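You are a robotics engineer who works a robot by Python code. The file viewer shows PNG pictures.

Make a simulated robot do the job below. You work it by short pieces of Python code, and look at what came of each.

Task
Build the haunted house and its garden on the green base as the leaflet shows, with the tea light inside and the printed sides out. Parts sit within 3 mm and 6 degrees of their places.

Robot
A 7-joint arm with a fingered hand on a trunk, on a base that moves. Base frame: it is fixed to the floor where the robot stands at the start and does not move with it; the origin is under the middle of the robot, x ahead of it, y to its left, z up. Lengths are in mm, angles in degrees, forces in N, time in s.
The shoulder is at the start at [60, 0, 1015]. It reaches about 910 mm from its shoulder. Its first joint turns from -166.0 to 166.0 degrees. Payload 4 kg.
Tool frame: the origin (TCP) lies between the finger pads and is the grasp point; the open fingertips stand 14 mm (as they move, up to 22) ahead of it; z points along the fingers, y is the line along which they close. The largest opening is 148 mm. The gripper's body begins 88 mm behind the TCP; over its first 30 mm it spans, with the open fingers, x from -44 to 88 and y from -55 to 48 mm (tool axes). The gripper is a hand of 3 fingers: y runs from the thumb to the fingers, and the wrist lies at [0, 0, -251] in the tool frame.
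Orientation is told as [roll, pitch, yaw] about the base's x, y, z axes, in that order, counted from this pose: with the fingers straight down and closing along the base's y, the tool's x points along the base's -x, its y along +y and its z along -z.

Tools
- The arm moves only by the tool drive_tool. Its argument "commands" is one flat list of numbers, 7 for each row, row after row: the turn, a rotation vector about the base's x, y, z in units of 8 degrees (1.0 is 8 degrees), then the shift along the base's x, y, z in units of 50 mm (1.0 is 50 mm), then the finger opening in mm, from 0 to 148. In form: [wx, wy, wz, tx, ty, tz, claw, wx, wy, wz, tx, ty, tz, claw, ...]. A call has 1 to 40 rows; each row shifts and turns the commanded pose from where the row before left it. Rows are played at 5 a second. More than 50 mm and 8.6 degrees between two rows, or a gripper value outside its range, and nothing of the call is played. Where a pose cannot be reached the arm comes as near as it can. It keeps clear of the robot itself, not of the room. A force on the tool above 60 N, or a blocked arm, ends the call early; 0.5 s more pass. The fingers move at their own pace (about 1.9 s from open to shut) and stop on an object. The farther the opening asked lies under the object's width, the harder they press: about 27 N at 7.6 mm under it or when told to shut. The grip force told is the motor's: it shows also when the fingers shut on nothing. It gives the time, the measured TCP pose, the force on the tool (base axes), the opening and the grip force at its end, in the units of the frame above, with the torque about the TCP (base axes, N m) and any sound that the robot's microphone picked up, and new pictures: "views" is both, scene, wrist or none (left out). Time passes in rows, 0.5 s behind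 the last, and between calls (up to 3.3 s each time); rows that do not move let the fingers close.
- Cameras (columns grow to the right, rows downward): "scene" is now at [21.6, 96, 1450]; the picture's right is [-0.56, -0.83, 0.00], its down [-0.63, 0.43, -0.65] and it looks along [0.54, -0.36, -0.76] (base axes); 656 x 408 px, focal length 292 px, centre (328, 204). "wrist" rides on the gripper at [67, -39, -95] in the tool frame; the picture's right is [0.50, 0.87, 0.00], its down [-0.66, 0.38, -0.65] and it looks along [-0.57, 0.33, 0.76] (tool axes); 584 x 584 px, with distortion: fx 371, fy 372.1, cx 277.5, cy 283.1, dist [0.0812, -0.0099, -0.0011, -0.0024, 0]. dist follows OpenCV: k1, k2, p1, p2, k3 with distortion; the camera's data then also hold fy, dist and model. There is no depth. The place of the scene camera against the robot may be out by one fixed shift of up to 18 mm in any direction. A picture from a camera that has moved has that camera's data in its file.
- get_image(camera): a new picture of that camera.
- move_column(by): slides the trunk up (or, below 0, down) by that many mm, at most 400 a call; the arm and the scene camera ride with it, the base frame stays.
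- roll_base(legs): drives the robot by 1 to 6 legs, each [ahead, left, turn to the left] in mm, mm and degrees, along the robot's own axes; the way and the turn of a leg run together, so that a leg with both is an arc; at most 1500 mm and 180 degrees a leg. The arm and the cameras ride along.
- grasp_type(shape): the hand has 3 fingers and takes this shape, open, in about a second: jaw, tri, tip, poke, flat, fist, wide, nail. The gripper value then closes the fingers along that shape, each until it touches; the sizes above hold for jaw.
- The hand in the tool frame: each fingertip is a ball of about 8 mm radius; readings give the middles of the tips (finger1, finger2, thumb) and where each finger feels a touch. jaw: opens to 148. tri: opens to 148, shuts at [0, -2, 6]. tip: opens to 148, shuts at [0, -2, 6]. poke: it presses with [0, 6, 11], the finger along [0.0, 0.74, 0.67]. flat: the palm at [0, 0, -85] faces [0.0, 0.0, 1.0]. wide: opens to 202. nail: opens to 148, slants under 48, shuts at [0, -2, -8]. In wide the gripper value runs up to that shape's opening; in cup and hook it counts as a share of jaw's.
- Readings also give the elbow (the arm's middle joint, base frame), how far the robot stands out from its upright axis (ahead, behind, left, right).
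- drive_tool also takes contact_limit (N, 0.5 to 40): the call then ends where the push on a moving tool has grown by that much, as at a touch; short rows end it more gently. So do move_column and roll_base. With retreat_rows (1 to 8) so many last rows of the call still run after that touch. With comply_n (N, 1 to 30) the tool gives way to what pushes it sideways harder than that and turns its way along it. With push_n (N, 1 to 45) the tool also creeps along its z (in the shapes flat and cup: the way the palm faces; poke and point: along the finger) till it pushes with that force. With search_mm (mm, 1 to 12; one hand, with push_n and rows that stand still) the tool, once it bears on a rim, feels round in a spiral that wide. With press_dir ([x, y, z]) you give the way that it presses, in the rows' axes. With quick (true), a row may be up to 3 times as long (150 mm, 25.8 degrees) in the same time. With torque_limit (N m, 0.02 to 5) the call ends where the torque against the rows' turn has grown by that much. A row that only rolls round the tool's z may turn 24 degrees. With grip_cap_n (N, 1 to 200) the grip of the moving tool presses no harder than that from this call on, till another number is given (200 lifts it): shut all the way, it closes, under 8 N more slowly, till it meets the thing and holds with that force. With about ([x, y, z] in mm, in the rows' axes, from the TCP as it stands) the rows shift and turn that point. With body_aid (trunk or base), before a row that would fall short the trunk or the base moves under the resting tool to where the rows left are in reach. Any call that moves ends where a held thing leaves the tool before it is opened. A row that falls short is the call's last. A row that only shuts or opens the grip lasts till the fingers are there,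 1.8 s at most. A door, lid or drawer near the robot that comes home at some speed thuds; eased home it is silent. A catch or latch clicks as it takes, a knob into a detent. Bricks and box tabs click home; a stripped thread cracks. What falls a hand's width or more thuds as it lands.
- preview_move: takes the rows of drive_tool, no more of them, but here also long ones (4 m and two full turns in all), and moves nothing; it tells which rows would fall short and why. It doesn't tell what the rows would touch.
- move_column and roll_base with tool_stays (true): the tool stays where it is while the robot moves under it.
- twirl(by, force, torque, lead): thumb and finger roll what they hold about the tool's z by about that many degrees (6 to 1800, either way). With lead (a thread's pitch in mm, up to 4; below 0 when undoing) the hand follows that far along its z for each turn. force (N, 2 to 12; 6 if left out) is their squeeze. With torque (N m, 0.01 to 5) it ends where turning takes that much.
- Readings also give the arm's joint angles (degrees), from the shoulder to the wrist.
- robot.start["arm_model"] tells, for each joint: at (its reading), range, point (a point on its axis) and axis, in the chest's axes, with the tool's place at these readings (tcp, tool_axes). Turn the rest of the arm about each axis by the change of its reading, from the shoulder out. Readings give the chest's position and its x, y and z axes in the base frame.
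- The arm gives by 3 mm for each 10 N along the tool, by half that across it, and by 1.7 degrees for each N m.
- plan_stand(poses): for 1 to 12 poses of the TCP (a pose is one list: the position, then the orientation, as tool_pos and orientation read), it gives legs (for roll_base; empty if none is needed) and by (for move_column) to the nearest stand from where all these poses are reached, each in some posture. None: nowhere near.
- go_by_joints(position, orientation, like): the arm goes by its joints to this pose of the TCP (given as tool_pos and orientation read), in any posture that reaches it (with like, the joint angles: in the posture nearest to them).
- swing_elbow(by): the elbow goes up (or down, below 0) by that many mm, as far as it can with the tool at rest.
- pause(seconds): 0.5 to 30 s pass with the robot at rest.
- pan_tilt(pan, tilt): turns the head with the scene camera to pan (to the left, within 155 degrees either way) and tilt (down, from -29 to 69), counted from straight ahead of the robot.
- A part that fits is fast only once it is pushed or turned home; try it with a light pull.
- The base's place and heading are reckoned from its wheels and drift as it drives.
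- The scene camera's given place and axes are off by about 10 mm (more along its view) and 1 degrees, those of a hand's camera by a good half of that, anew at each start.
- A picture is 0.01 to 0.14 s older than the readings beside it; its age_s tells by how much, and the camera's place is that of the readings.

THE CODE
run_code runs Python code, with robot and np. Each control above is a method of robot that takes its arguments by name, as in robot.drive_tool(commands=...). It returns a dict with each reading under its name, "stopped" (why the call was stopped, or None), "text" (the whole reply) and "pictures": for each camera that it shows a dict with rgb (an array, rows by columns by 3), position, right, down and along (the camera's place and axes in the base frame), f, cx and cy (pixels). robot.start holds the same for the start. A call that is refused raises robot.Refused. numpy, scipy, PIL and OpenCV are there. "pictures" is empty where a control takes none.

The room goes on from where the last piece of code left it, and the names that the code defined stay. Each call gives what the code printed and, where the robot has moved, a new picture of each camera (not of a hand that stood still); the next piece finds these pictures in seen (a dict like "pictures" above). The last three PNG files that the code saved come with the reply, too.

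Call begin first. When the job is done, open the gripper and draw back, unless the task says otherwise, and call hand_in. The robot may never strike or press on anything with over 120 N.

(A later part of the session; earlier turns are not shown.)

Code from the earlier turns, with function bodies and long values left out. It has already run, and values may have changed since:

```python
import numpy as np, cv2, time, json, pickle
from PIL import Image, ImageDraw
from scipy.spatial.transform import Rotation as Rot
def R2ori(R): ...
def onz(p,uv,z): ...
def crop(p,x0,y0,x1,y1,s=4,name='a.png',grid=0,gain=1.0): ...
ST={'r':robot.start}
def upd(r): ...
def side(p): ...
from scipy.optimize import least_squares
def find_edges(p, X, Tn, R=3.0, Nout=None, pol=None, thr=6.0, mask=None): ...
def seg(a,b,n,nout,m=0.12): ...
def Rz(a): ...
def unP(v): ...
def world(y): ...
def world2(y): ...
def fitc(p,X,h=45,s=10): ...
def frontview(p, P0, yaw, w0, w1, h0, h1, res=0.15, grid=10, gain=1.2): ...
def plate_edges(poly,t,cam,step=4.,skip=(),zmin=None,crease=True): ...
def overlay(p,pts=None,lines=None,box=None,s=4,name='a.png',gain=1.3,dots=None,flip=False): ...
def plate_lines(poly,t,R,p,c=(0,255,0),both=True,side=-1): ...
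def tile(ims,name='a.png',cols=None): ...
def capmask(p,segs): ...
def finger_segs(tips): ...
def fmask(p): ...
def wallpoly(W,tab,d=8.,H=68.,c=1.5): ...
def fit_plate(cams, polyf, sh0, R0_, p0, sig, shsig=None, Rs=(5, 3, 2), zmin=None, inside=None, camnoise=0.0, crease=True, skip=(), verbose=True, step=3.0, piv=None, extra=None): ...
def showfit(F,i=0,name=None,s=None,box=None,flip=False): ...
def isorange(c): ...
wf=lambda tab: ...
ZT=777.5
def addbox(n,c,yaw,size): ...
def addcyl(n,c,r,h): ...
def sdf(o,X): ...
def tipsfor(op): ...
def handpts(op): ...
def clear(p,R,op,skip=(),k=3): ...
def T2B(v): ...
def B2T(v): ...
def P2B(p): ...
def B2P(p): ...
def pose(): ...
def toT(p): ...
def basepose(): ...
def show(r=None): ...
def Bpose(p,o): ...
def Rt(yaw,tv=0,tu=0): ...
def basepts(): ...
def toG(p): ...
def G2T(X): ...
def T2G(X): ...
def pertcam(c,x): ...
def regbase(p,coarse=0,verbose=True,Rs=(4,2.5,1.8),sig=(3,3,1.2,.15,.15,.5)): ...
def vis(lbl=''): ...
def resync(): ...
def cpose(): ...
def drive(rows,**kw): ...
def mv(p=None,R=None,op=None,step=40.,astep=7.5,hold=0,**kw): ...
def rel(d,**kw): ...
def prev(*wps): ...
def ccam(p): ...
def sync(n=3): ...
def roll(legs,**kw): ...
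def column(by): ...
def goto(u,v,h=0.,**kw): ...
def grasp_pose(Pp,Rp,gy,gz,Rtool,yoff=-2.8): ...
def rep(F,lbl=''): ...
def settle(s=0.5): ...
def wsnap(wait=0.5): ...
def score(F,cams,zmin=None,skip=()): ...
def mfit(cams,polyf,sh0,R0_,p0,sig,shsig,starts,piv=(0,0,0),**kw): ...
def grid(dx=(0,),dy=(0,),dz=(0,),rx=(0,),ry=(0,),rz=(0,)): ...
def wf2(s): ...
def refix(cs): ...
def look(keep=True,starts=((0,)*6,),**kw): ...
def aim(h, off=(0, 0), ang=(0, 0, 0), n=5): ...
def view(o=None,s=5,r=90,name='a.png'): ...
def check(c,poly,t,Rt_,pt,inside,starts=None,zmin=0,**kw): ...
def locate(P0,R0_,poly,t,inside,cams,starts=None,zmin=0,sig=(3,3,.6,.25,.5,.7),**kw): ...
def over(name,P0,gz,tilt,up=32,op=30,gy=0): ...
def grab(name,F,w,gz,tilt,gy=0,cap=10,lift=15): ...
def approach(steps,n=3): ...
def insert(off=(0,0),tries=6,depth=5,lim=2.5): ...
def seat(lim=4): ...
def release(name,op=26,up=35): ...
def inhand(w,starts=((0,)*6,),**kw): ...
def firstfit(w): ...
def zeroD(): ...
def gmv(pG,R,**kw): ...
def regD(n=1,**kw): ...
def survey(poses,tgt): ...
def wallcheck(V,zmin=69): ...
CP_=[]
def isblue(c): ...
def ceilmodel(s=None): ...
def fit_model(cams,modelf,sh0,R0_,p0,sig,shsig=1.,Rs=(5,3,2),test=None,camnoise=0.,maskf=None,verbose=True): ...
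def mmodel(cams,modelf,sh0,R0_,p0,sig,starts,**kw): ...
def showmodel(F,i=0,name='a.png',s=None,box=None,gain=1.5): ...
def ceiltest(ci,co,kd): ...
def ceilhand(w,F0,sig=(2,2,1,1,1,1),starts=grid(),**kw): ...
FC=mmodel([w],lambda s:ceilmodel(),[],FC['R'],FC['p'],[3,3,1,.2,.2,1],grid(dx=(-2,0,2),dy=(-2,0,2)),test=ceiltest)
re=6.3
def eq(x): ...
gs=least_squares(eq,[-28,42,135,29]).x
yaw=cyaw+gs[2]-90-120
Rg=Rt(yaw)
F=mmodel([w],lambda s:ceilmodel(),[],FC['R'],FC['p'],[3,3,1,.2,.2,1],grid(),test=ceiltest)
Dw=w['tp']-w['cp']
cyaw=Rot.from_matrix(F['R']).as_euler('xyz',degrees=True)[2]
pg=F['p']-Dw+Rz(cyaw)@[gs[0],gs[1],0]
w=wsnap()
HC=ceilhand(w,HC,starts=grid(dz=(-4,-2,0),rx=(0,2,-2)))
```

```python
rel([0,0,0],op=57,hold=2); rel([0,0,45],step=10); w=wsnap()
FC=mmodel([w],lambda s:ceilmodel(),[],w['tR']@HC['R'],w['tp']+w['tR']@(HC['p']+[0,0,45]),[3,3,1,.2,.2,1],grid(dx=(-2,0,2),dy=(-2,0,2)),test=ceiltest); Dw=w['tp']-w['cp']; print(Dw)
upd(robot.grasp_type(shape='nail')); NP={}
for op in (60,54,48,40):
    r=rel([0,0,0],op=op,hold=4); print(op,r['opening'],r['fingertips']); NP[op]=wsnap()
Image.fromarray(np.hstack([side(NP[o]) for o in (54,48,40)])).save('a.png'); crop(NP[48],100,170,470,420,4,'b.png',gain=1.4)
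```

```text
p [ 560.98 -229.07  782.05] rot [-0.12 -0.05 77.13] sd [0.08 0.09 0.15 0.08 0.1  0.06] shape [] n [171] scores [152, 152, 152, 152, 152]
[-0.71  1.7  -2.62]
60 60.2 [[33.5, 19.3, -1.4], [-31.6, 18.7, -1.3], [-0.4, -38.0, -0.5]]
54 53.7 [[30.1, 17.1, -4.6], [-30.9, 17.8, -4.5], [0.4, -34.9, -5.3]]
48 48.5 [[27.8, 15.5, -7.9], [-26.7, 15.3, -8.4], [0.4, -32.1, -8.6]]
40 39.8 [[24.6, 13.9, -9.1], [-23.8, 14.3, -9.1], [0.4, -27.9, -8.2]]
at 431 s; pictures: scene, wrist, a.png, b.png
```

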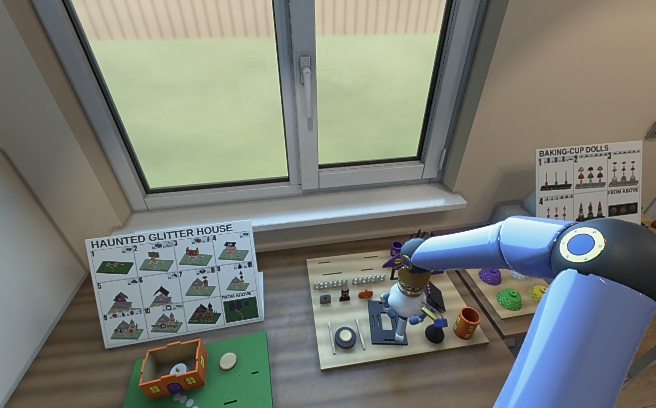

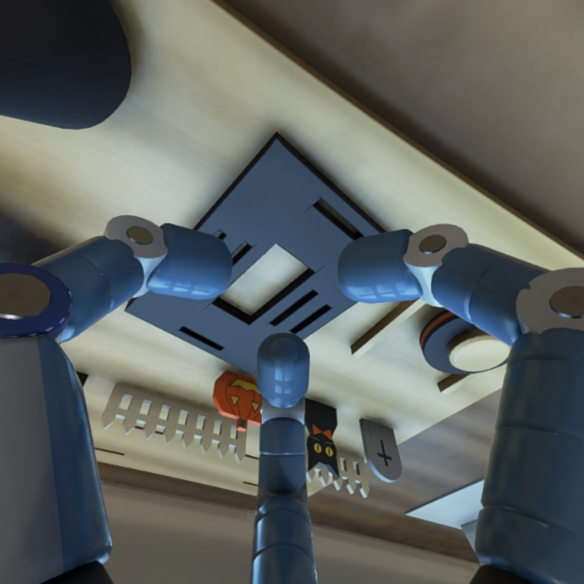

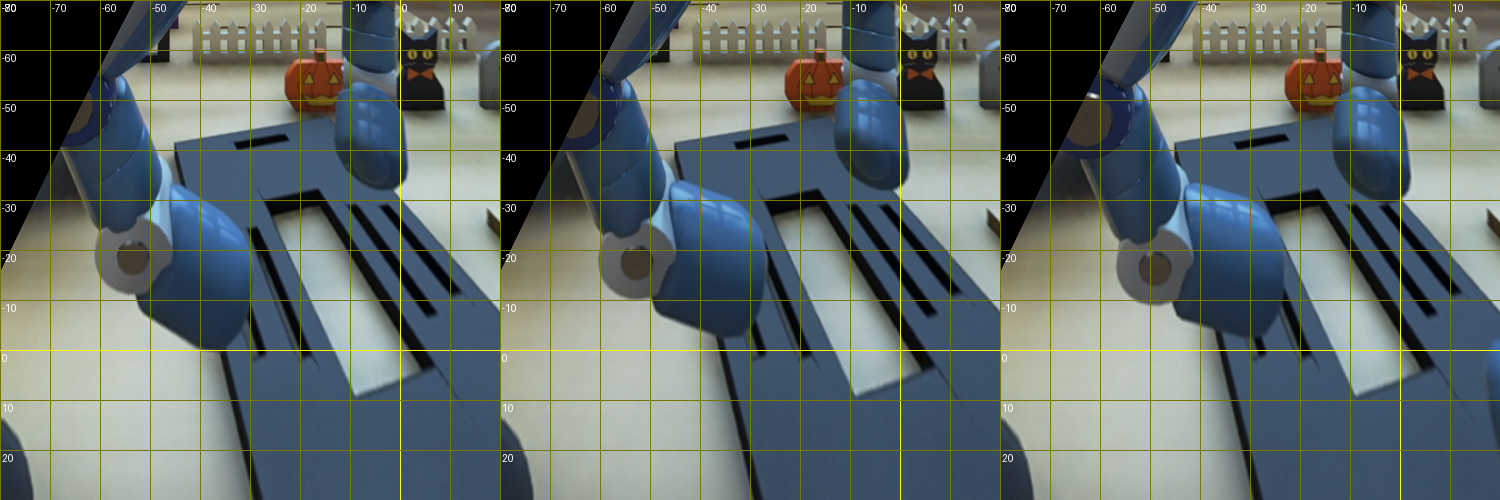

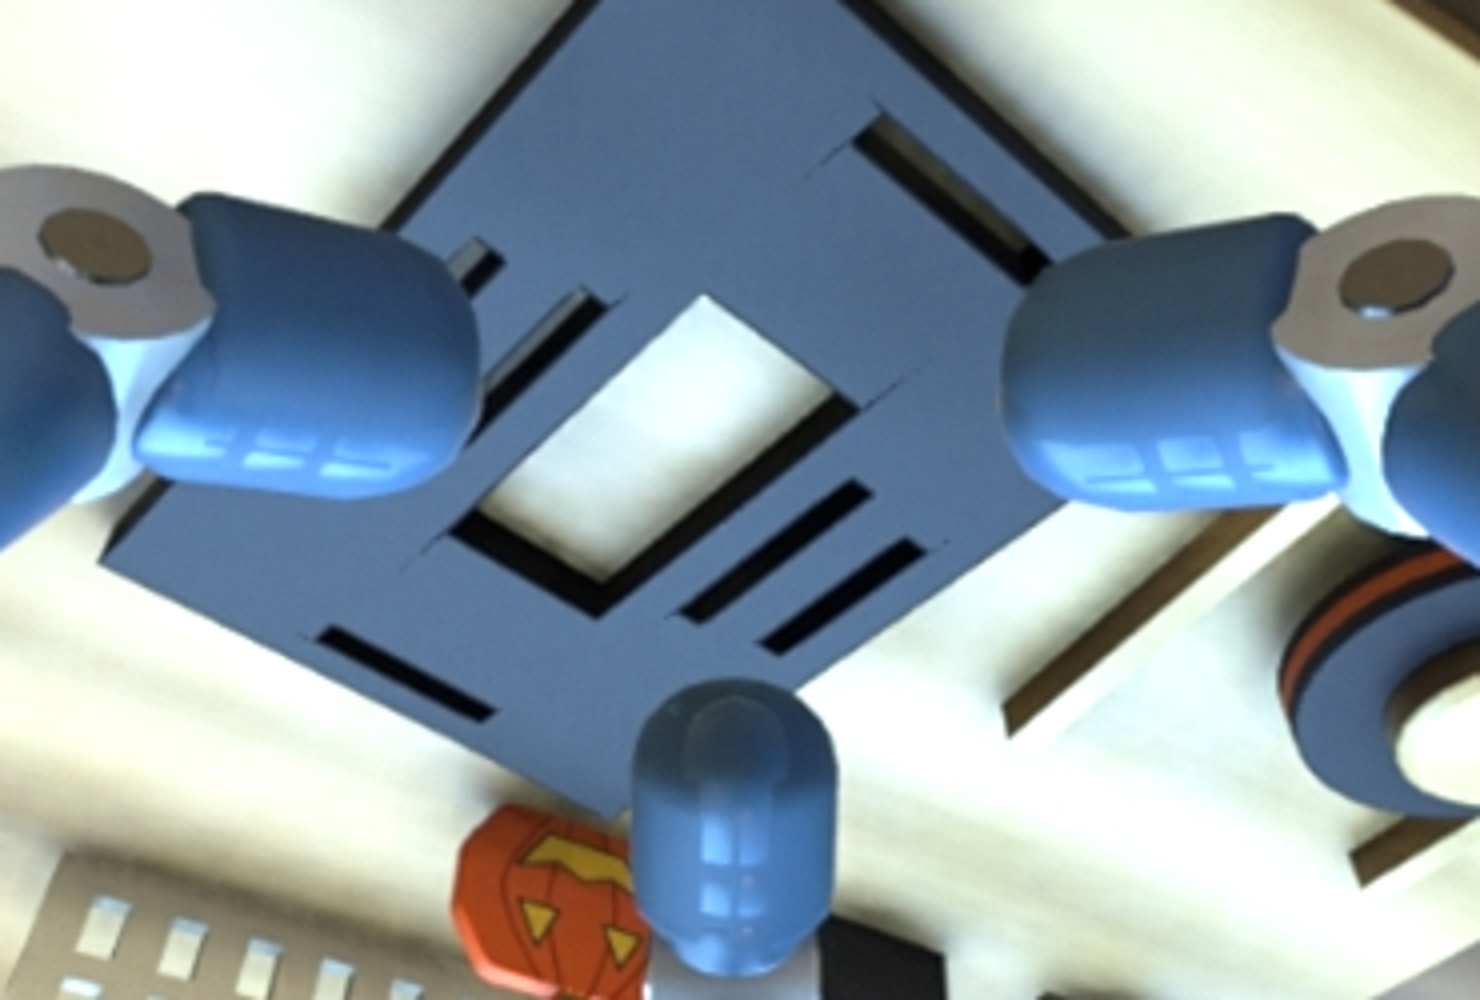

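```python
gs2=np.array([-26.6,45.1,131.])
cyaw=Rot.from_matrix(FC['R']).as_euler('xyz',degrees=True)[2]; addbox('ceil',[FC['p'][0],FC['p'][1],ZT],cyaw-90,[134,96,6.2])
Rg=Rt(cyaw+gs2[2]-210); pg=FC['p']-Dw*.7+Rz(cyaw)@[gs2[0],gs2[1],0]; pg[2]=ZT+2-Dw[2]*.7; print(pg,R2ori(Rg))
mv(pg+[0,0,22],Rg,op=52,step=10,hold=2); w=wsnap(); Dw=w['tp']-w['cp']
F=mmodel([w],lambda s:ceilmodel(),[],FC['R'],FC['p'],[3,3,1,.2,.2,1],grid(),test=ceiltest)
pg=F['p']-Dw+Rz(cyaw)@[gs2[0],gs2[1],0]; pg[2]=cpose()[0][2]; print(Dw,pg)
mv(pg-[0,0,10],step=5); r=rel([0,0,-18],step=1,contact_limit=3); show(); w=wsnap(); print(ST['r']['fingertips'])
HC=dict(R=w['tR'].T@F['R'],p=w['tR'].T@(F['p']-w['tp'])); HC=ceilhand(w,HC,starts=grid(dz=(-1.5,0,1.5))); print((np.array(ST['r']['fingertips'])-HC['p'])@HC['R'])
showmodel(HC,0,box=[60,100,520,500],s=2.5)
```

```text
[ 511.59 -246.15  781.33] [ 0.    0.   -1.87]
p [ 561.69 -229.26  783.2 ] rot [-0.07 -0.12 77.25] sd [0.07 0.09 0.11 0.06 0.07 0.05] shape [] n [170] scores [148]
[-0.77 -1.21 -2.85] [ 512.57 -243.93  803.33]
t 437.1 pos [ 511.61 -243.81  777.3 ] ori [ 0.1   0.   -1.89] F [0.88 0.48 0.7 ] Tq [0.03 0.04 0.02] open 51.5 grip 0.0 stop stopped in row 16: the force on the tool changed by as much as was asked; the commanded pose now lies on the row's line, as far along as the tool got q [52.4, 50.7, 42.5, 114.4, -56.7, 38.6, -60.4] ('touch', [[26.3, 15.3, 3.1], None, None])
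[[28.9, 16.6, -6.6], [-29.1, 16.3, -5.8], [-0.4, -34.1, -5.9]]
p [-49.01  15.97  -5.58] rot [179.87   0.05 100.86] sd [0.06 0.07 0.08 0.05 0.06 0.05] shape [] n [185] scores [157, 157, 157]
[[-14.05  76.63   1.2 ]
 [ -3.42  19.62   0.27]
 [-58.33  38.31   0.45]]
at 438 s; pictures: scene, wrist, a.png
```

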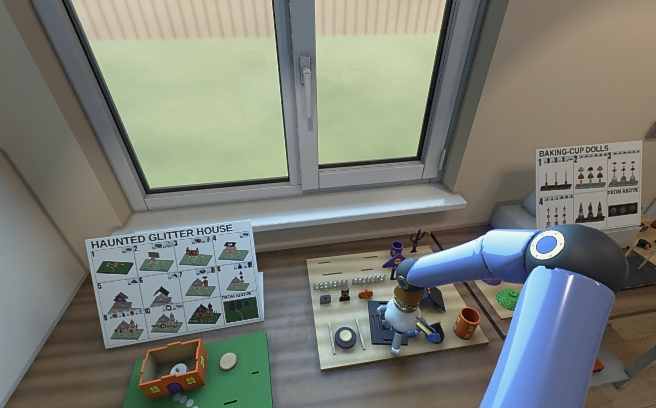

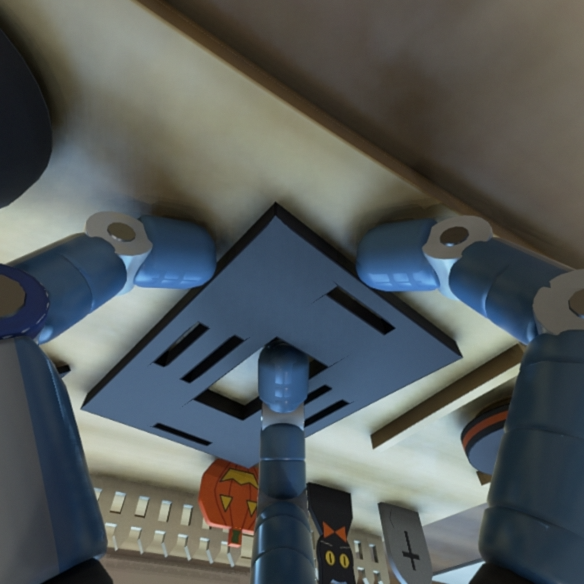

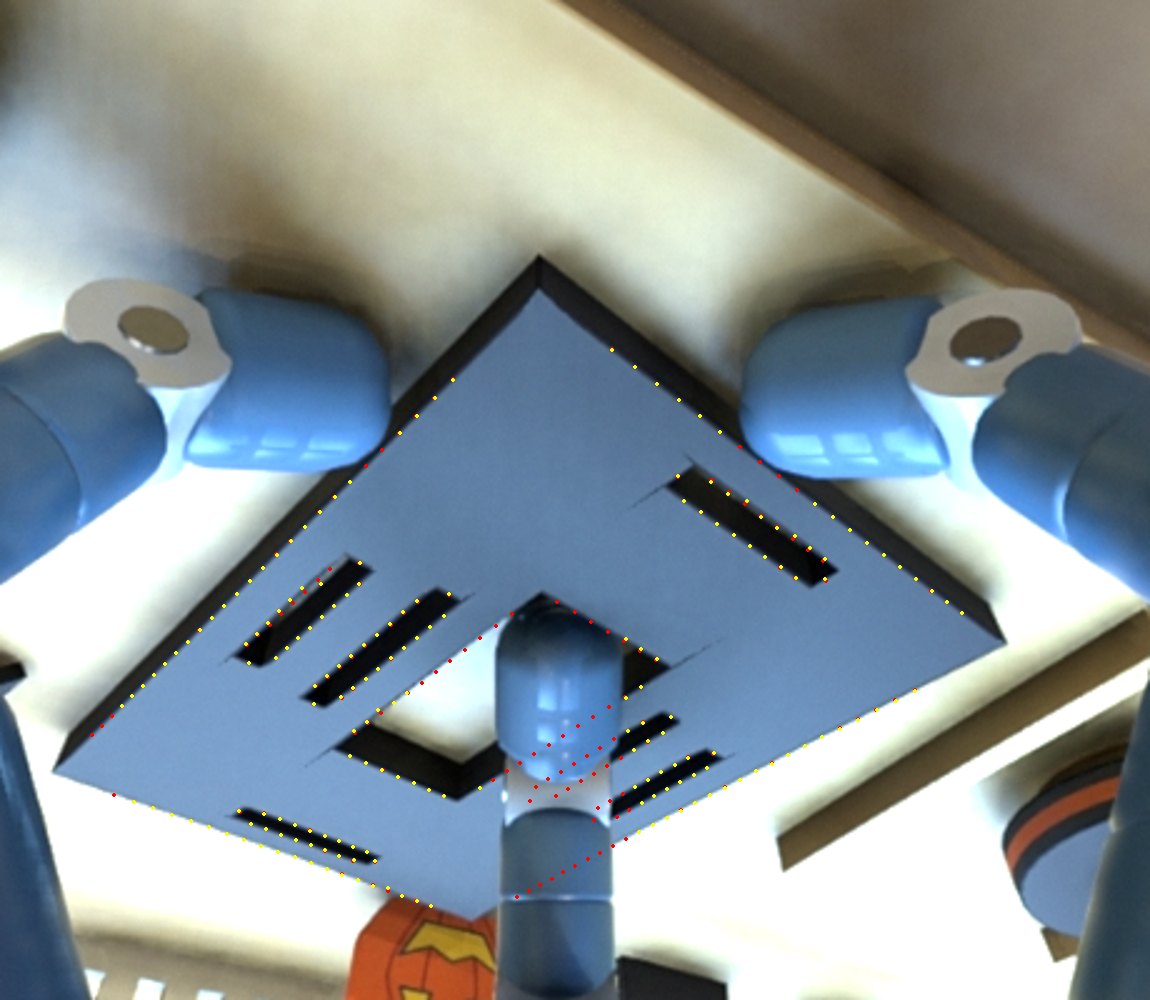

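```python
r=rel([0,0,0],op=48,hold=4,push_n=3); show(); print(r['fingertips'])
r=rel([0,0,0],op=0,hold=3,push_n=3,grip_cap_n=5); show(); w=wsnap()
HC=ceilhand(w,HC,starts=grid(dx=(-1.5,0,1.5),dy=(-1.5,0,1.5),dz=(0,2))); print((np.array(ST['r']['fingertips'])-HC['p'])@HC['R'])
r=rel([0,0,8],step=8,hold=1); show(); w=wsnap()
HC=ceilhand(w,HC,starts=grid(dz=(-6,-3,0),rx=(0,3,-3))); print((np.array(ST['r']['fingertips'])-HC['p'])@HC['R'],w['F'])
showmodel(HC,0,box=[60,100,520,500],s=2.5)
```

```text
t 439.2 pos [ 512.17 -244.12  776.  ] ori [ 0.1   0.   -1.89] F [-0.29 -0.38  1.08] Tq [-0.04  0.05 -0.04] open 47.4 grip 0.8 stop None q [52.2, 51.0, 42.1, 114.3, -57.0, 38.3, -60.2] ('touch', [[19.8, 13.9, -8.0], [-20.1, 16.3, -8.6], [-1.2, -27.3, -3.0]])
[[27.6, 15.3, -7.9], [-27.1, 15.0, -8.9], [0.4, -30.7, -7.7]]
t 440.4 pos [ 512.35 -243.5   774.8 ] ori [ 0.1  -0.1  -1.89] F [-0.25 -0.07  2.8 ] Tq [ 0.04 -0.06 -0.04] open 43.4 grip 5.7 stop None q [52.2, 51.0, 42.0, 114.4, -57.1, 38.1, -60.1] ('touch', [[19.8, 15.0, -8.9], [-19.8, 15.1, -5.4], [-1.4, -24.4, -8.0]])
p [-49.55  17.96  -8.63] rot [179.98  -0.05  99.52] sd [0.07 0.07 0.08 0.04 0.06 0.06] shape [] n [181] scores [155, 155, 155, 155, 155]
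[[-14.54  74.27   0.38]
 [ -7.34  22.24   0.87]
 [-55.49  41.54  -0.36]]
t 441.4 pos [ 512.32 -242.65  781.5 ] ori [ 0.1   0.   -1.89] F [ 0.4 -0.7  0.4] Tq [-0.02  0.01  0.  ] open 43.2 grip 4.6 stop None q [52.6, 50.2, 42.8, 114.5, -56.2, 38.8, -60.8] ('touch', [[20.4, 14.4, -7.2], [-22.0, 13.5, -5.5], [-0.5, -23.4, -8.0]])
p [-49.67  18.54  -5.63] rot [-178.57   -2.41   99.04] sd [0.07 0.09 0.1  0.05 0.06 0.06] shape [] n [180] scores [152, 151, 151, 151, 151]
[[-15.71  74.28   0.56]
 [ -7.8   22.69   1.77]
 [-56.01  40.7   -0.2 ]] [ 0.26 -0.01 -0.29]
at 442 s; pictures: scene, wrist, a.png
```

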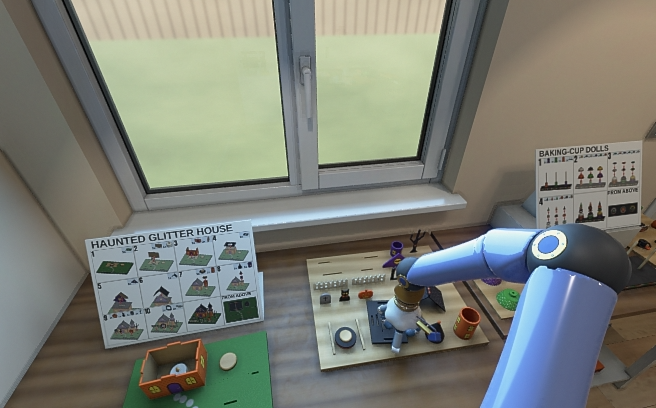

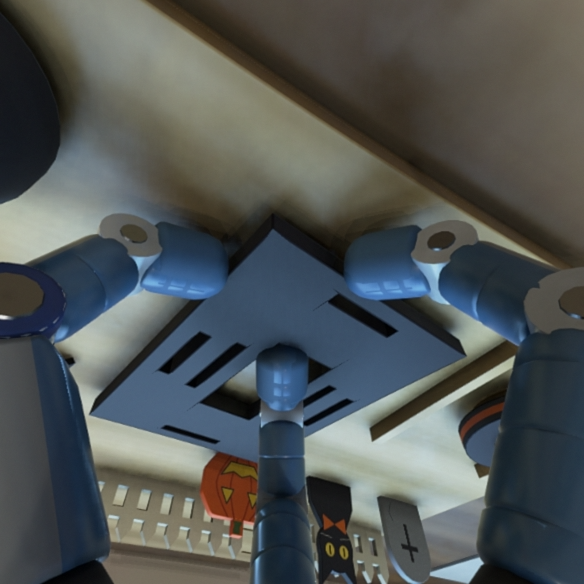

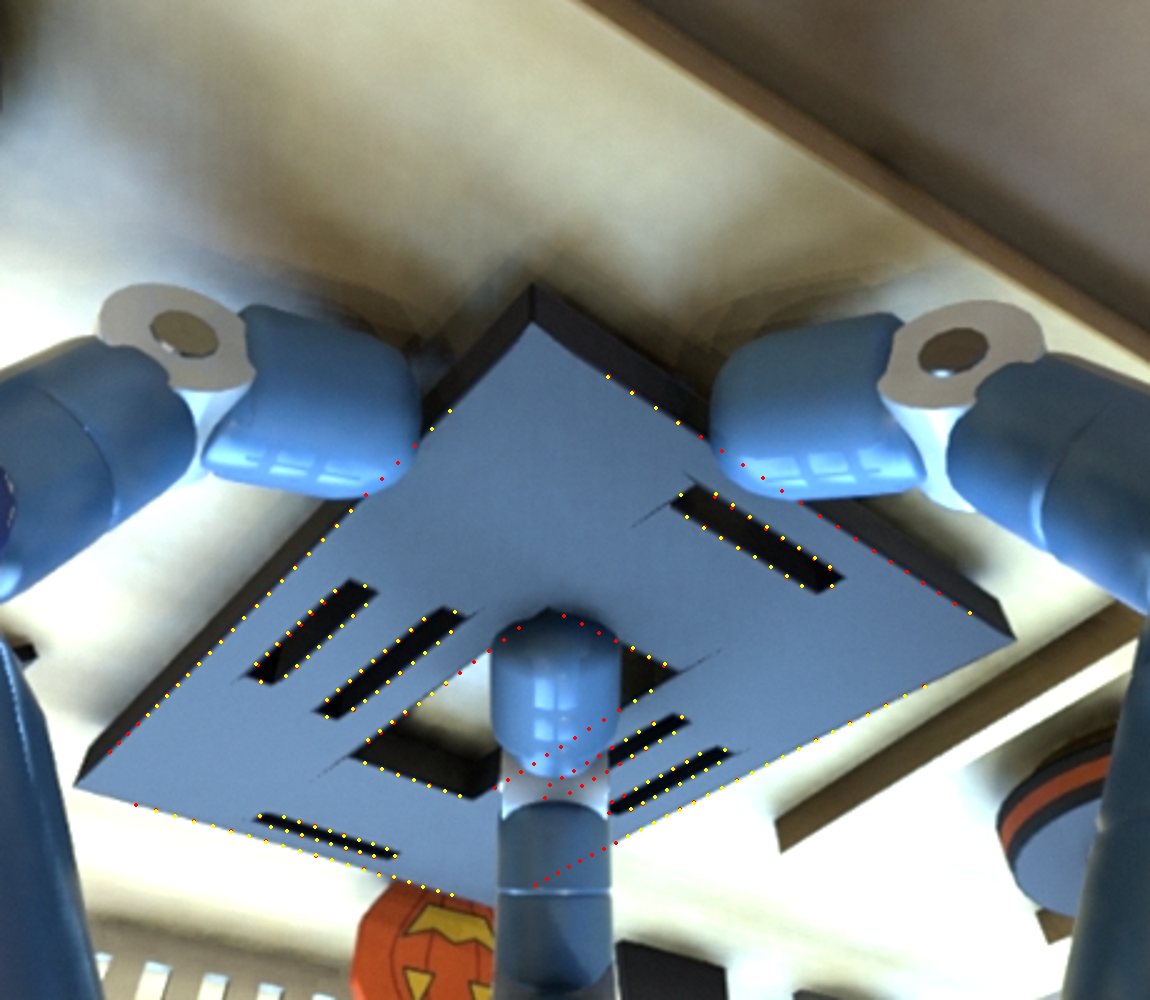

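```python
rel([0,0,-4],step=2,hold=1); w=wsnap(); HC=ceilhand(w,HC,starts=grid(rx=(0,-2,2),dz=(0,2)))
Pn=w['tp']+w['tR']@HC['p']; print('plate',Pn)
# tray's front edge
X,Tn,N=seg([466.5,-170,ZT],[462,-290,ZT],20,[-1,0,0],0)
for p in (CP_[0],CP_[2],w):
    uv,n,ok,ci,co=find_edges(p,X,Tn,8,N,np.tile([-1.,-1,-1],(20,1)),5,fmask(p)); Q=np.array([onz(p,q,ZT) for q in uv[ok]]); 
    if len(Q)>3: print(len(Q),np.polyfit(Q[:,1]+230,Q[:,0],1))
r=rel([-60,0,0],step=4,hold=1,contact_limit=4); show(); w=wsnap(); HC=ceilhand(w,HC,starts=grid(rx=(0,-2,2),dz=(0,2))); print('plate',w['tp']+w['tR']@HC['p']); showmodel(HC,0,box=[0,0,584,584],s=2)
```

```text
p [-49.35  18.52  -6.98] rot [179.95  -1.76  98.97] sd [0.08 0.1  0.09 0.05 0.06 0.06] shape [] n [177] scores [151, 151, 151, 151, 151]
plate [ 562.59 -225.66  785.19]
20 [  0.04 462.61]
20 [  0.04 461.73]
t 446.7 pos [ 451.44 -245.36  777.7 ] ori [ 0.1   0.4  -1.79] F [ 0.26 -0.11 -0.2 ] Tq [ 0.02 -0.05 -0.03] open 42.8 grip 4.3 stop None q [55.8, 44.9, 39.7, 125.9, -59.9, 31.5, -57.5] ('touch', [[19.7, 14.9, -6.5], [-21.6, 14.6, -5.2], [-1.3, -22.5, -7.0]])
p [-49.6   19.38  -7.26] rot [-179.94    0.02   98.21] sd [0.07 0.08 0.08 0.04 0.06 0.06] shape [] n [178] scores [154, 154, 154, 154, 154]
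plate [ 501.98 -227.68  783.92]
at 447 s; pictures: scene, wrist, a.png
```

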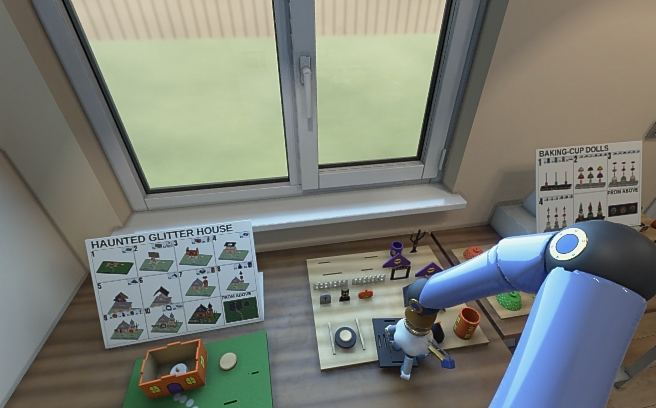

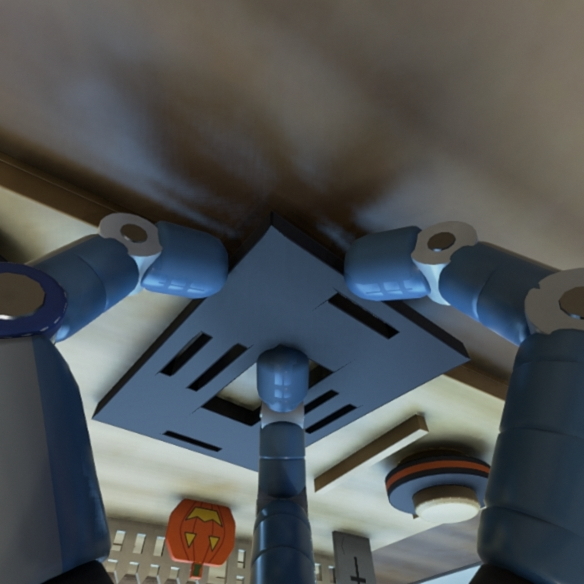

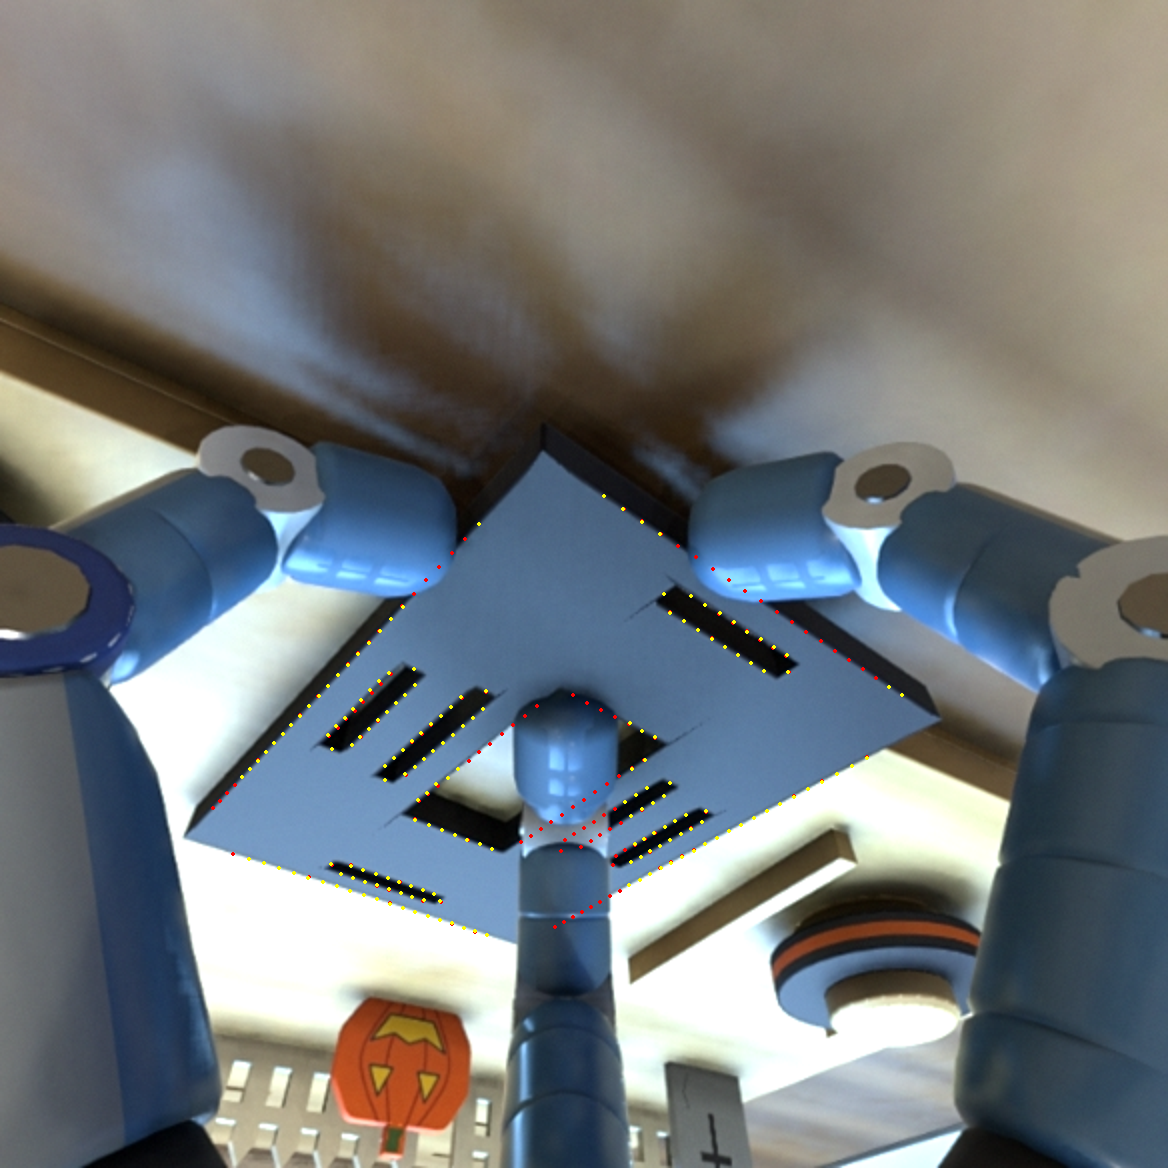

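```python
rel([0,0,-0.7]); r=rel([-30.5,0,0],step=4,hold=1,contact_limit=4); show(); w=wsnap(); HC=ceilhand(w,HC,starts=grid(rx=(0,-2,2),dz=(0,2))); print('plate',w['tp']+w['tR']@HC['p'])
rel([0,0,0],op=52,hold=3); rel([0,0,50],step=6); w=wsnap()
FC=mmodel([w],lambda s:ceilmodel(),[],w['tR']@HC['R'],w['tp']+w['tR']@(HC['p']+[0,0,50]),[3,3,1,.2,.2,1],grid(dz=(-2,0,2)),test=ceiltest); Dw=w['tp']-w['cp']; print(Dw)
showmodel(FC,0,box=[0,0,584,584],s=2)
```

```text
t 449.8 pos [ 422.03 -244.23  775.4 ] ori [ 0.1   0.3  -1.89] F [-0.05 -0.67  0.5 ] Tq [-0.04 -0.02 -0.03] open 43.5 grip 5.1 stop None q [56.6, 41.9, 37.4, 131.8, -62.9, 27.1, -54.9] ('touch', [[20.0, 14.1, -5.7], [-20.9, 15.6, -3.8], [-0.6, -22.7, -6.7]])
p [-49.81  19.34  -7.62] rot [179.39   0.    98.35] sd [0.06 0.09 0.08 0.04 0.06 0.06] shape [] n [178] scores [149, 149, 149, 148, 148]
plate [ 472.32 -226.43  782.46]
p [ 471.97 -225.64  782.9 ] rot [-0.16 -0.02 79.63] sd [0.09 0.1  0.15 0.08 0.09 0.07] shape [] n [179] scores [157, 157, 157]
[ 0.21  0.62 -1.49]
at 455 s; pictures: scene, wrist, a.png
```

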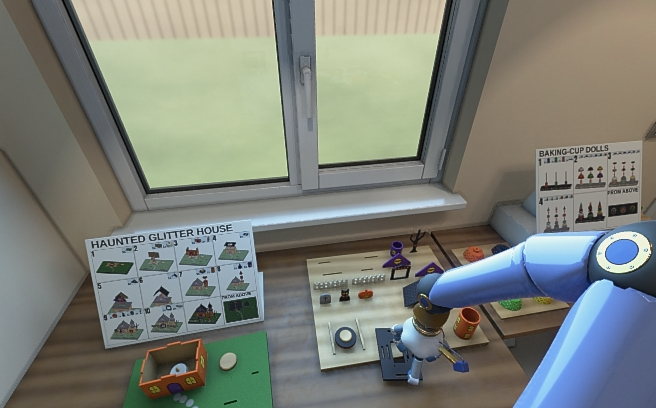

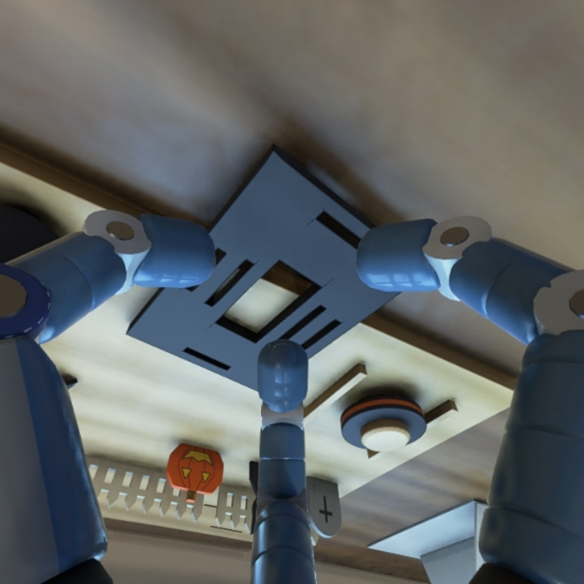

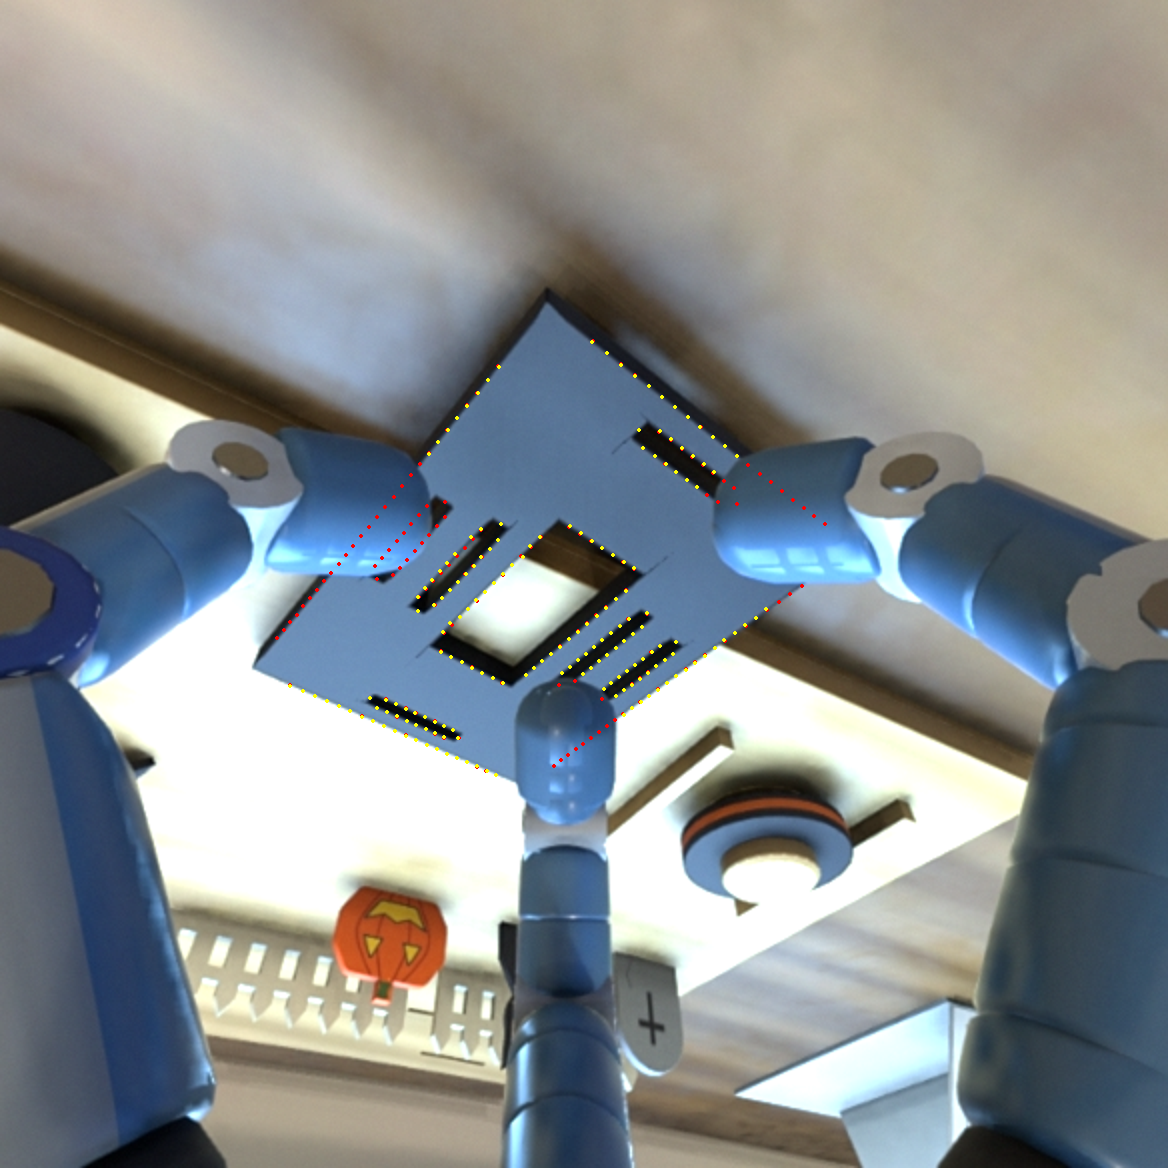

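```python
rel([0,0,20]); upd(robot.grasp_type(shape='jaw')); 
gs3=np.array([-26.9,45.6,130.])
cyaw=Rot.from_matrix(FC['R']).as_euler('xyz',degrees=True)[2]; Rg=Rt(cyaw+gs3[2]-210)
pg=FC['p']-Dw+Rz(cyaw)@[gs3[0],gs3[1],0]
mv(pg+[0,0,45],Rg,op=53,hold=4); mv(pg+[0,0,20],step=8); w=wsnap(); Dw=w['tp']-w['cp']
F=mmodel([w],lambda s:ceilmodel(),[],FC['R'],FC['p'],[3,3,1,.2,.2,1],grid(),test=ceiltest)
pg=F['p']-Dw+Rz(cyaw)@[gs3[0],gs3[1],0]; print(Dw,pg)
mv(pg+[0,0,15],step=5); r=mv(pg+[0,0,2],step=1,contact_limit=1.5); show(); w=wsnap()
HC=dict(R=w['tR'].T@F['R'],p=w['tR'].T@(F['p']-w['tp'])); HC=ceilhand(w,HC,starts=grid(dz=(-1.5,0,1.5))); print((np.array(ST['r']['fingertips'])-HC['p'])@HC['R'])
showmodel(HC,0,box=[60,100,520,500],s=2.5)
```

```text
p [ 471.4  -225.7   783.44] rot [-0.22 -0.07 79.76] sd [0.07 0.09 0.11 0.06 0.07 0.06] shape [] n [186] scores [151]
[-0.89 -0.22 -0.62] [ 422.6  -243.73  784.06]
t 463.5 pos [ 422.6  -244.31  785.  ] ori [ 0.2   0.4  -0.29] F [ 0.04 -0.09 -0.6 ] Tq [ 0.01 -0.02  0.  ] open 52.5 grip 0.0 stop None q [58.8, 41.1, 40.1, 131.7, -61.1, 29.1, -58.2]
p [-49.43  19.25   2.18] rot [179.41   0.02  99.96] sd [0.06 0.08 0.09 0.05 0.06 0.05] shape [] n [196] scores [165, 165, 165]
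[[-16.29  78.03  -3.21]
 [ -4.92  18.5   -4.13]
 [-61.97  39.24  -3.29]]
at 464 s; pictures: scene, wrist, a.png
```

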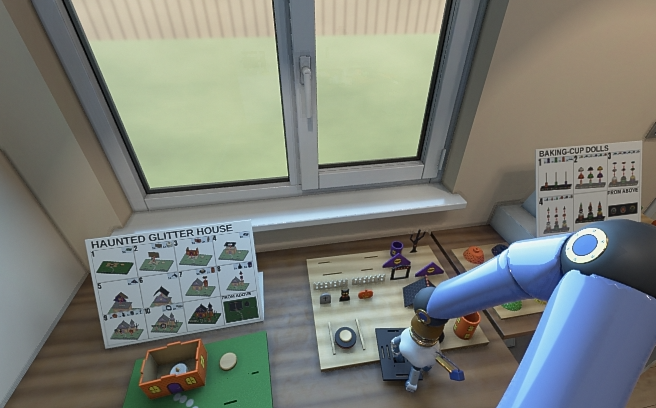

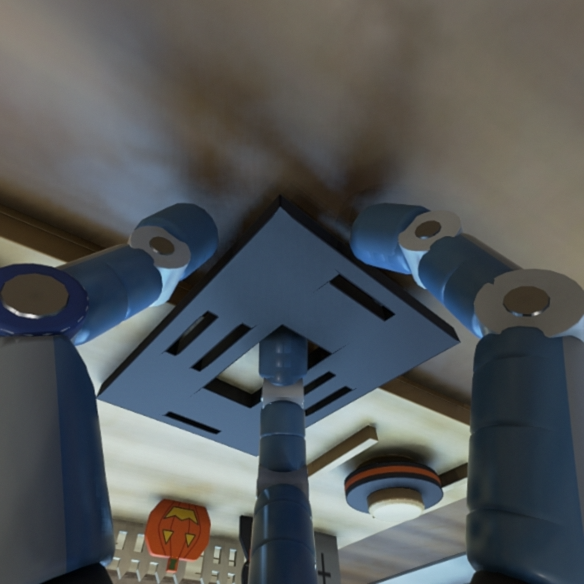

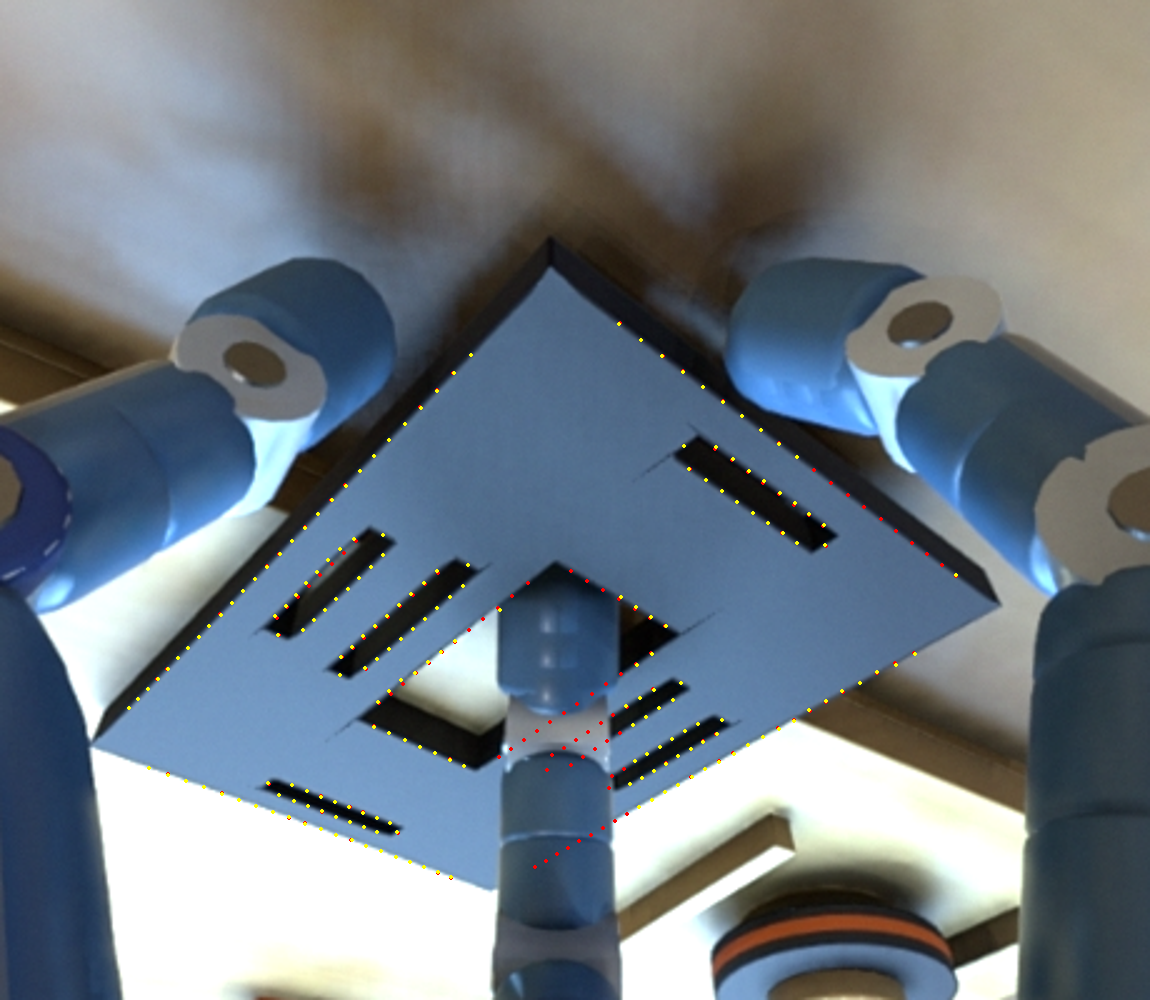

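```python
r=rel([0,0,0],op=20,hold=4,grip_cap_n=14); show(); w=wsnap()
HC=ceilhand(w,HC,starts=grid(dx=(-1.5,0,1.5),dy=(-1.5,0,1.5))); print((np.array(ST['r']['fingertips'])-HC['p'])@HC['R'])
r=rel([0,0,8],step=2,hold=1); show()
for i in range(3):
    w=wsnap(0.5 if i==0 else 4); HC=ceilhand(w,HC,starts=grid(dz=(-3,0),rx=(0,2,-2))); print(ST['r']['t'],((np.array(ST['r']['fingertips'])-HC['p'])@HC['R'])[:,2],w['F'])
showmodel(HC,0,box=[60,100,520,500],s=2.5)
```

```text
t 465.9 pos [ 422.64 -244.4   785.1 ] ori [ 0.2   0.4  -0.29] F [-0.01  0.09  0.22] Tq [-0.03  0.03 -0.03] open 41.7 grip 14.4 stop None q [58.8, 41.1, 40.2, 131.7, -61.0, 29.1, -58.2] ('touch', [[18.7, 12.4, 4.9], [-23.3, 13.2, 5.7], [-0.8, -21.2, 4.7]])
p [-51.8   18.67   1.53] rot [179.43  -0.52 101.06] sd [0.09 0.1  0.11 0.05 0.07 0.08] shape [] n [169] scores [141, 141, 141, 141, 141]
[[-20.39  73.37  -2.93]
 [ -9.48  23.35  -4.82]
 [-54.14  42.22  -3.64]]
t 467.7 pos [ 422.25 -244.24  794.6 ] ori [ 0.2   0.5  -0.29] F [ 0.12 -0.28 -0.6 ] Tq [-0.02  0.05  0.  ] open 42.0 grip 14.4 stop None q [60.1, 40.1, 41.7, 131.9, -59.2, 30.1, -59.9] ('touch', [[18.6, 13.2, 5.5], [-22.7, 13.5, 6.4], [-1.1, -21.6, 5.2]])
p [-51.75  19.28   1.98] rot [179.62  -1.11 101.04] sd [0.09 0.11 0.11 0.05 0.07 0.08] shape [] n [164] scores [137, 137, 137, 137, 137]
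468.2 [-4.01 -4.64 -3.9 ] [ 0.4 -0.1 -0.1]
p [-51.44  20.27   2.01] rot [179.2   -1.22 100.56] sd [0.09 0.1  0.11 0.05 0.07 0.08] shape [] n [162] scores [136, 136, 136, 135, 135]
472.2 [-3.5  -3.54 -3.68] [-0.02  0.08 -0.61]
p [-50.73  20.99   1.41] rot [178.93  -0.21  99.53] sd [0.08 0.1  0.1  0.05 0.07 0.07] shape [] n [168] scores [140, 140, 139, 139, 139]
476.2 [-3.41 -3.89 -3.1 ] [ 0.02 -0.07 -0.49]
at 476 s; pictures: scene, wrist, a.png
```

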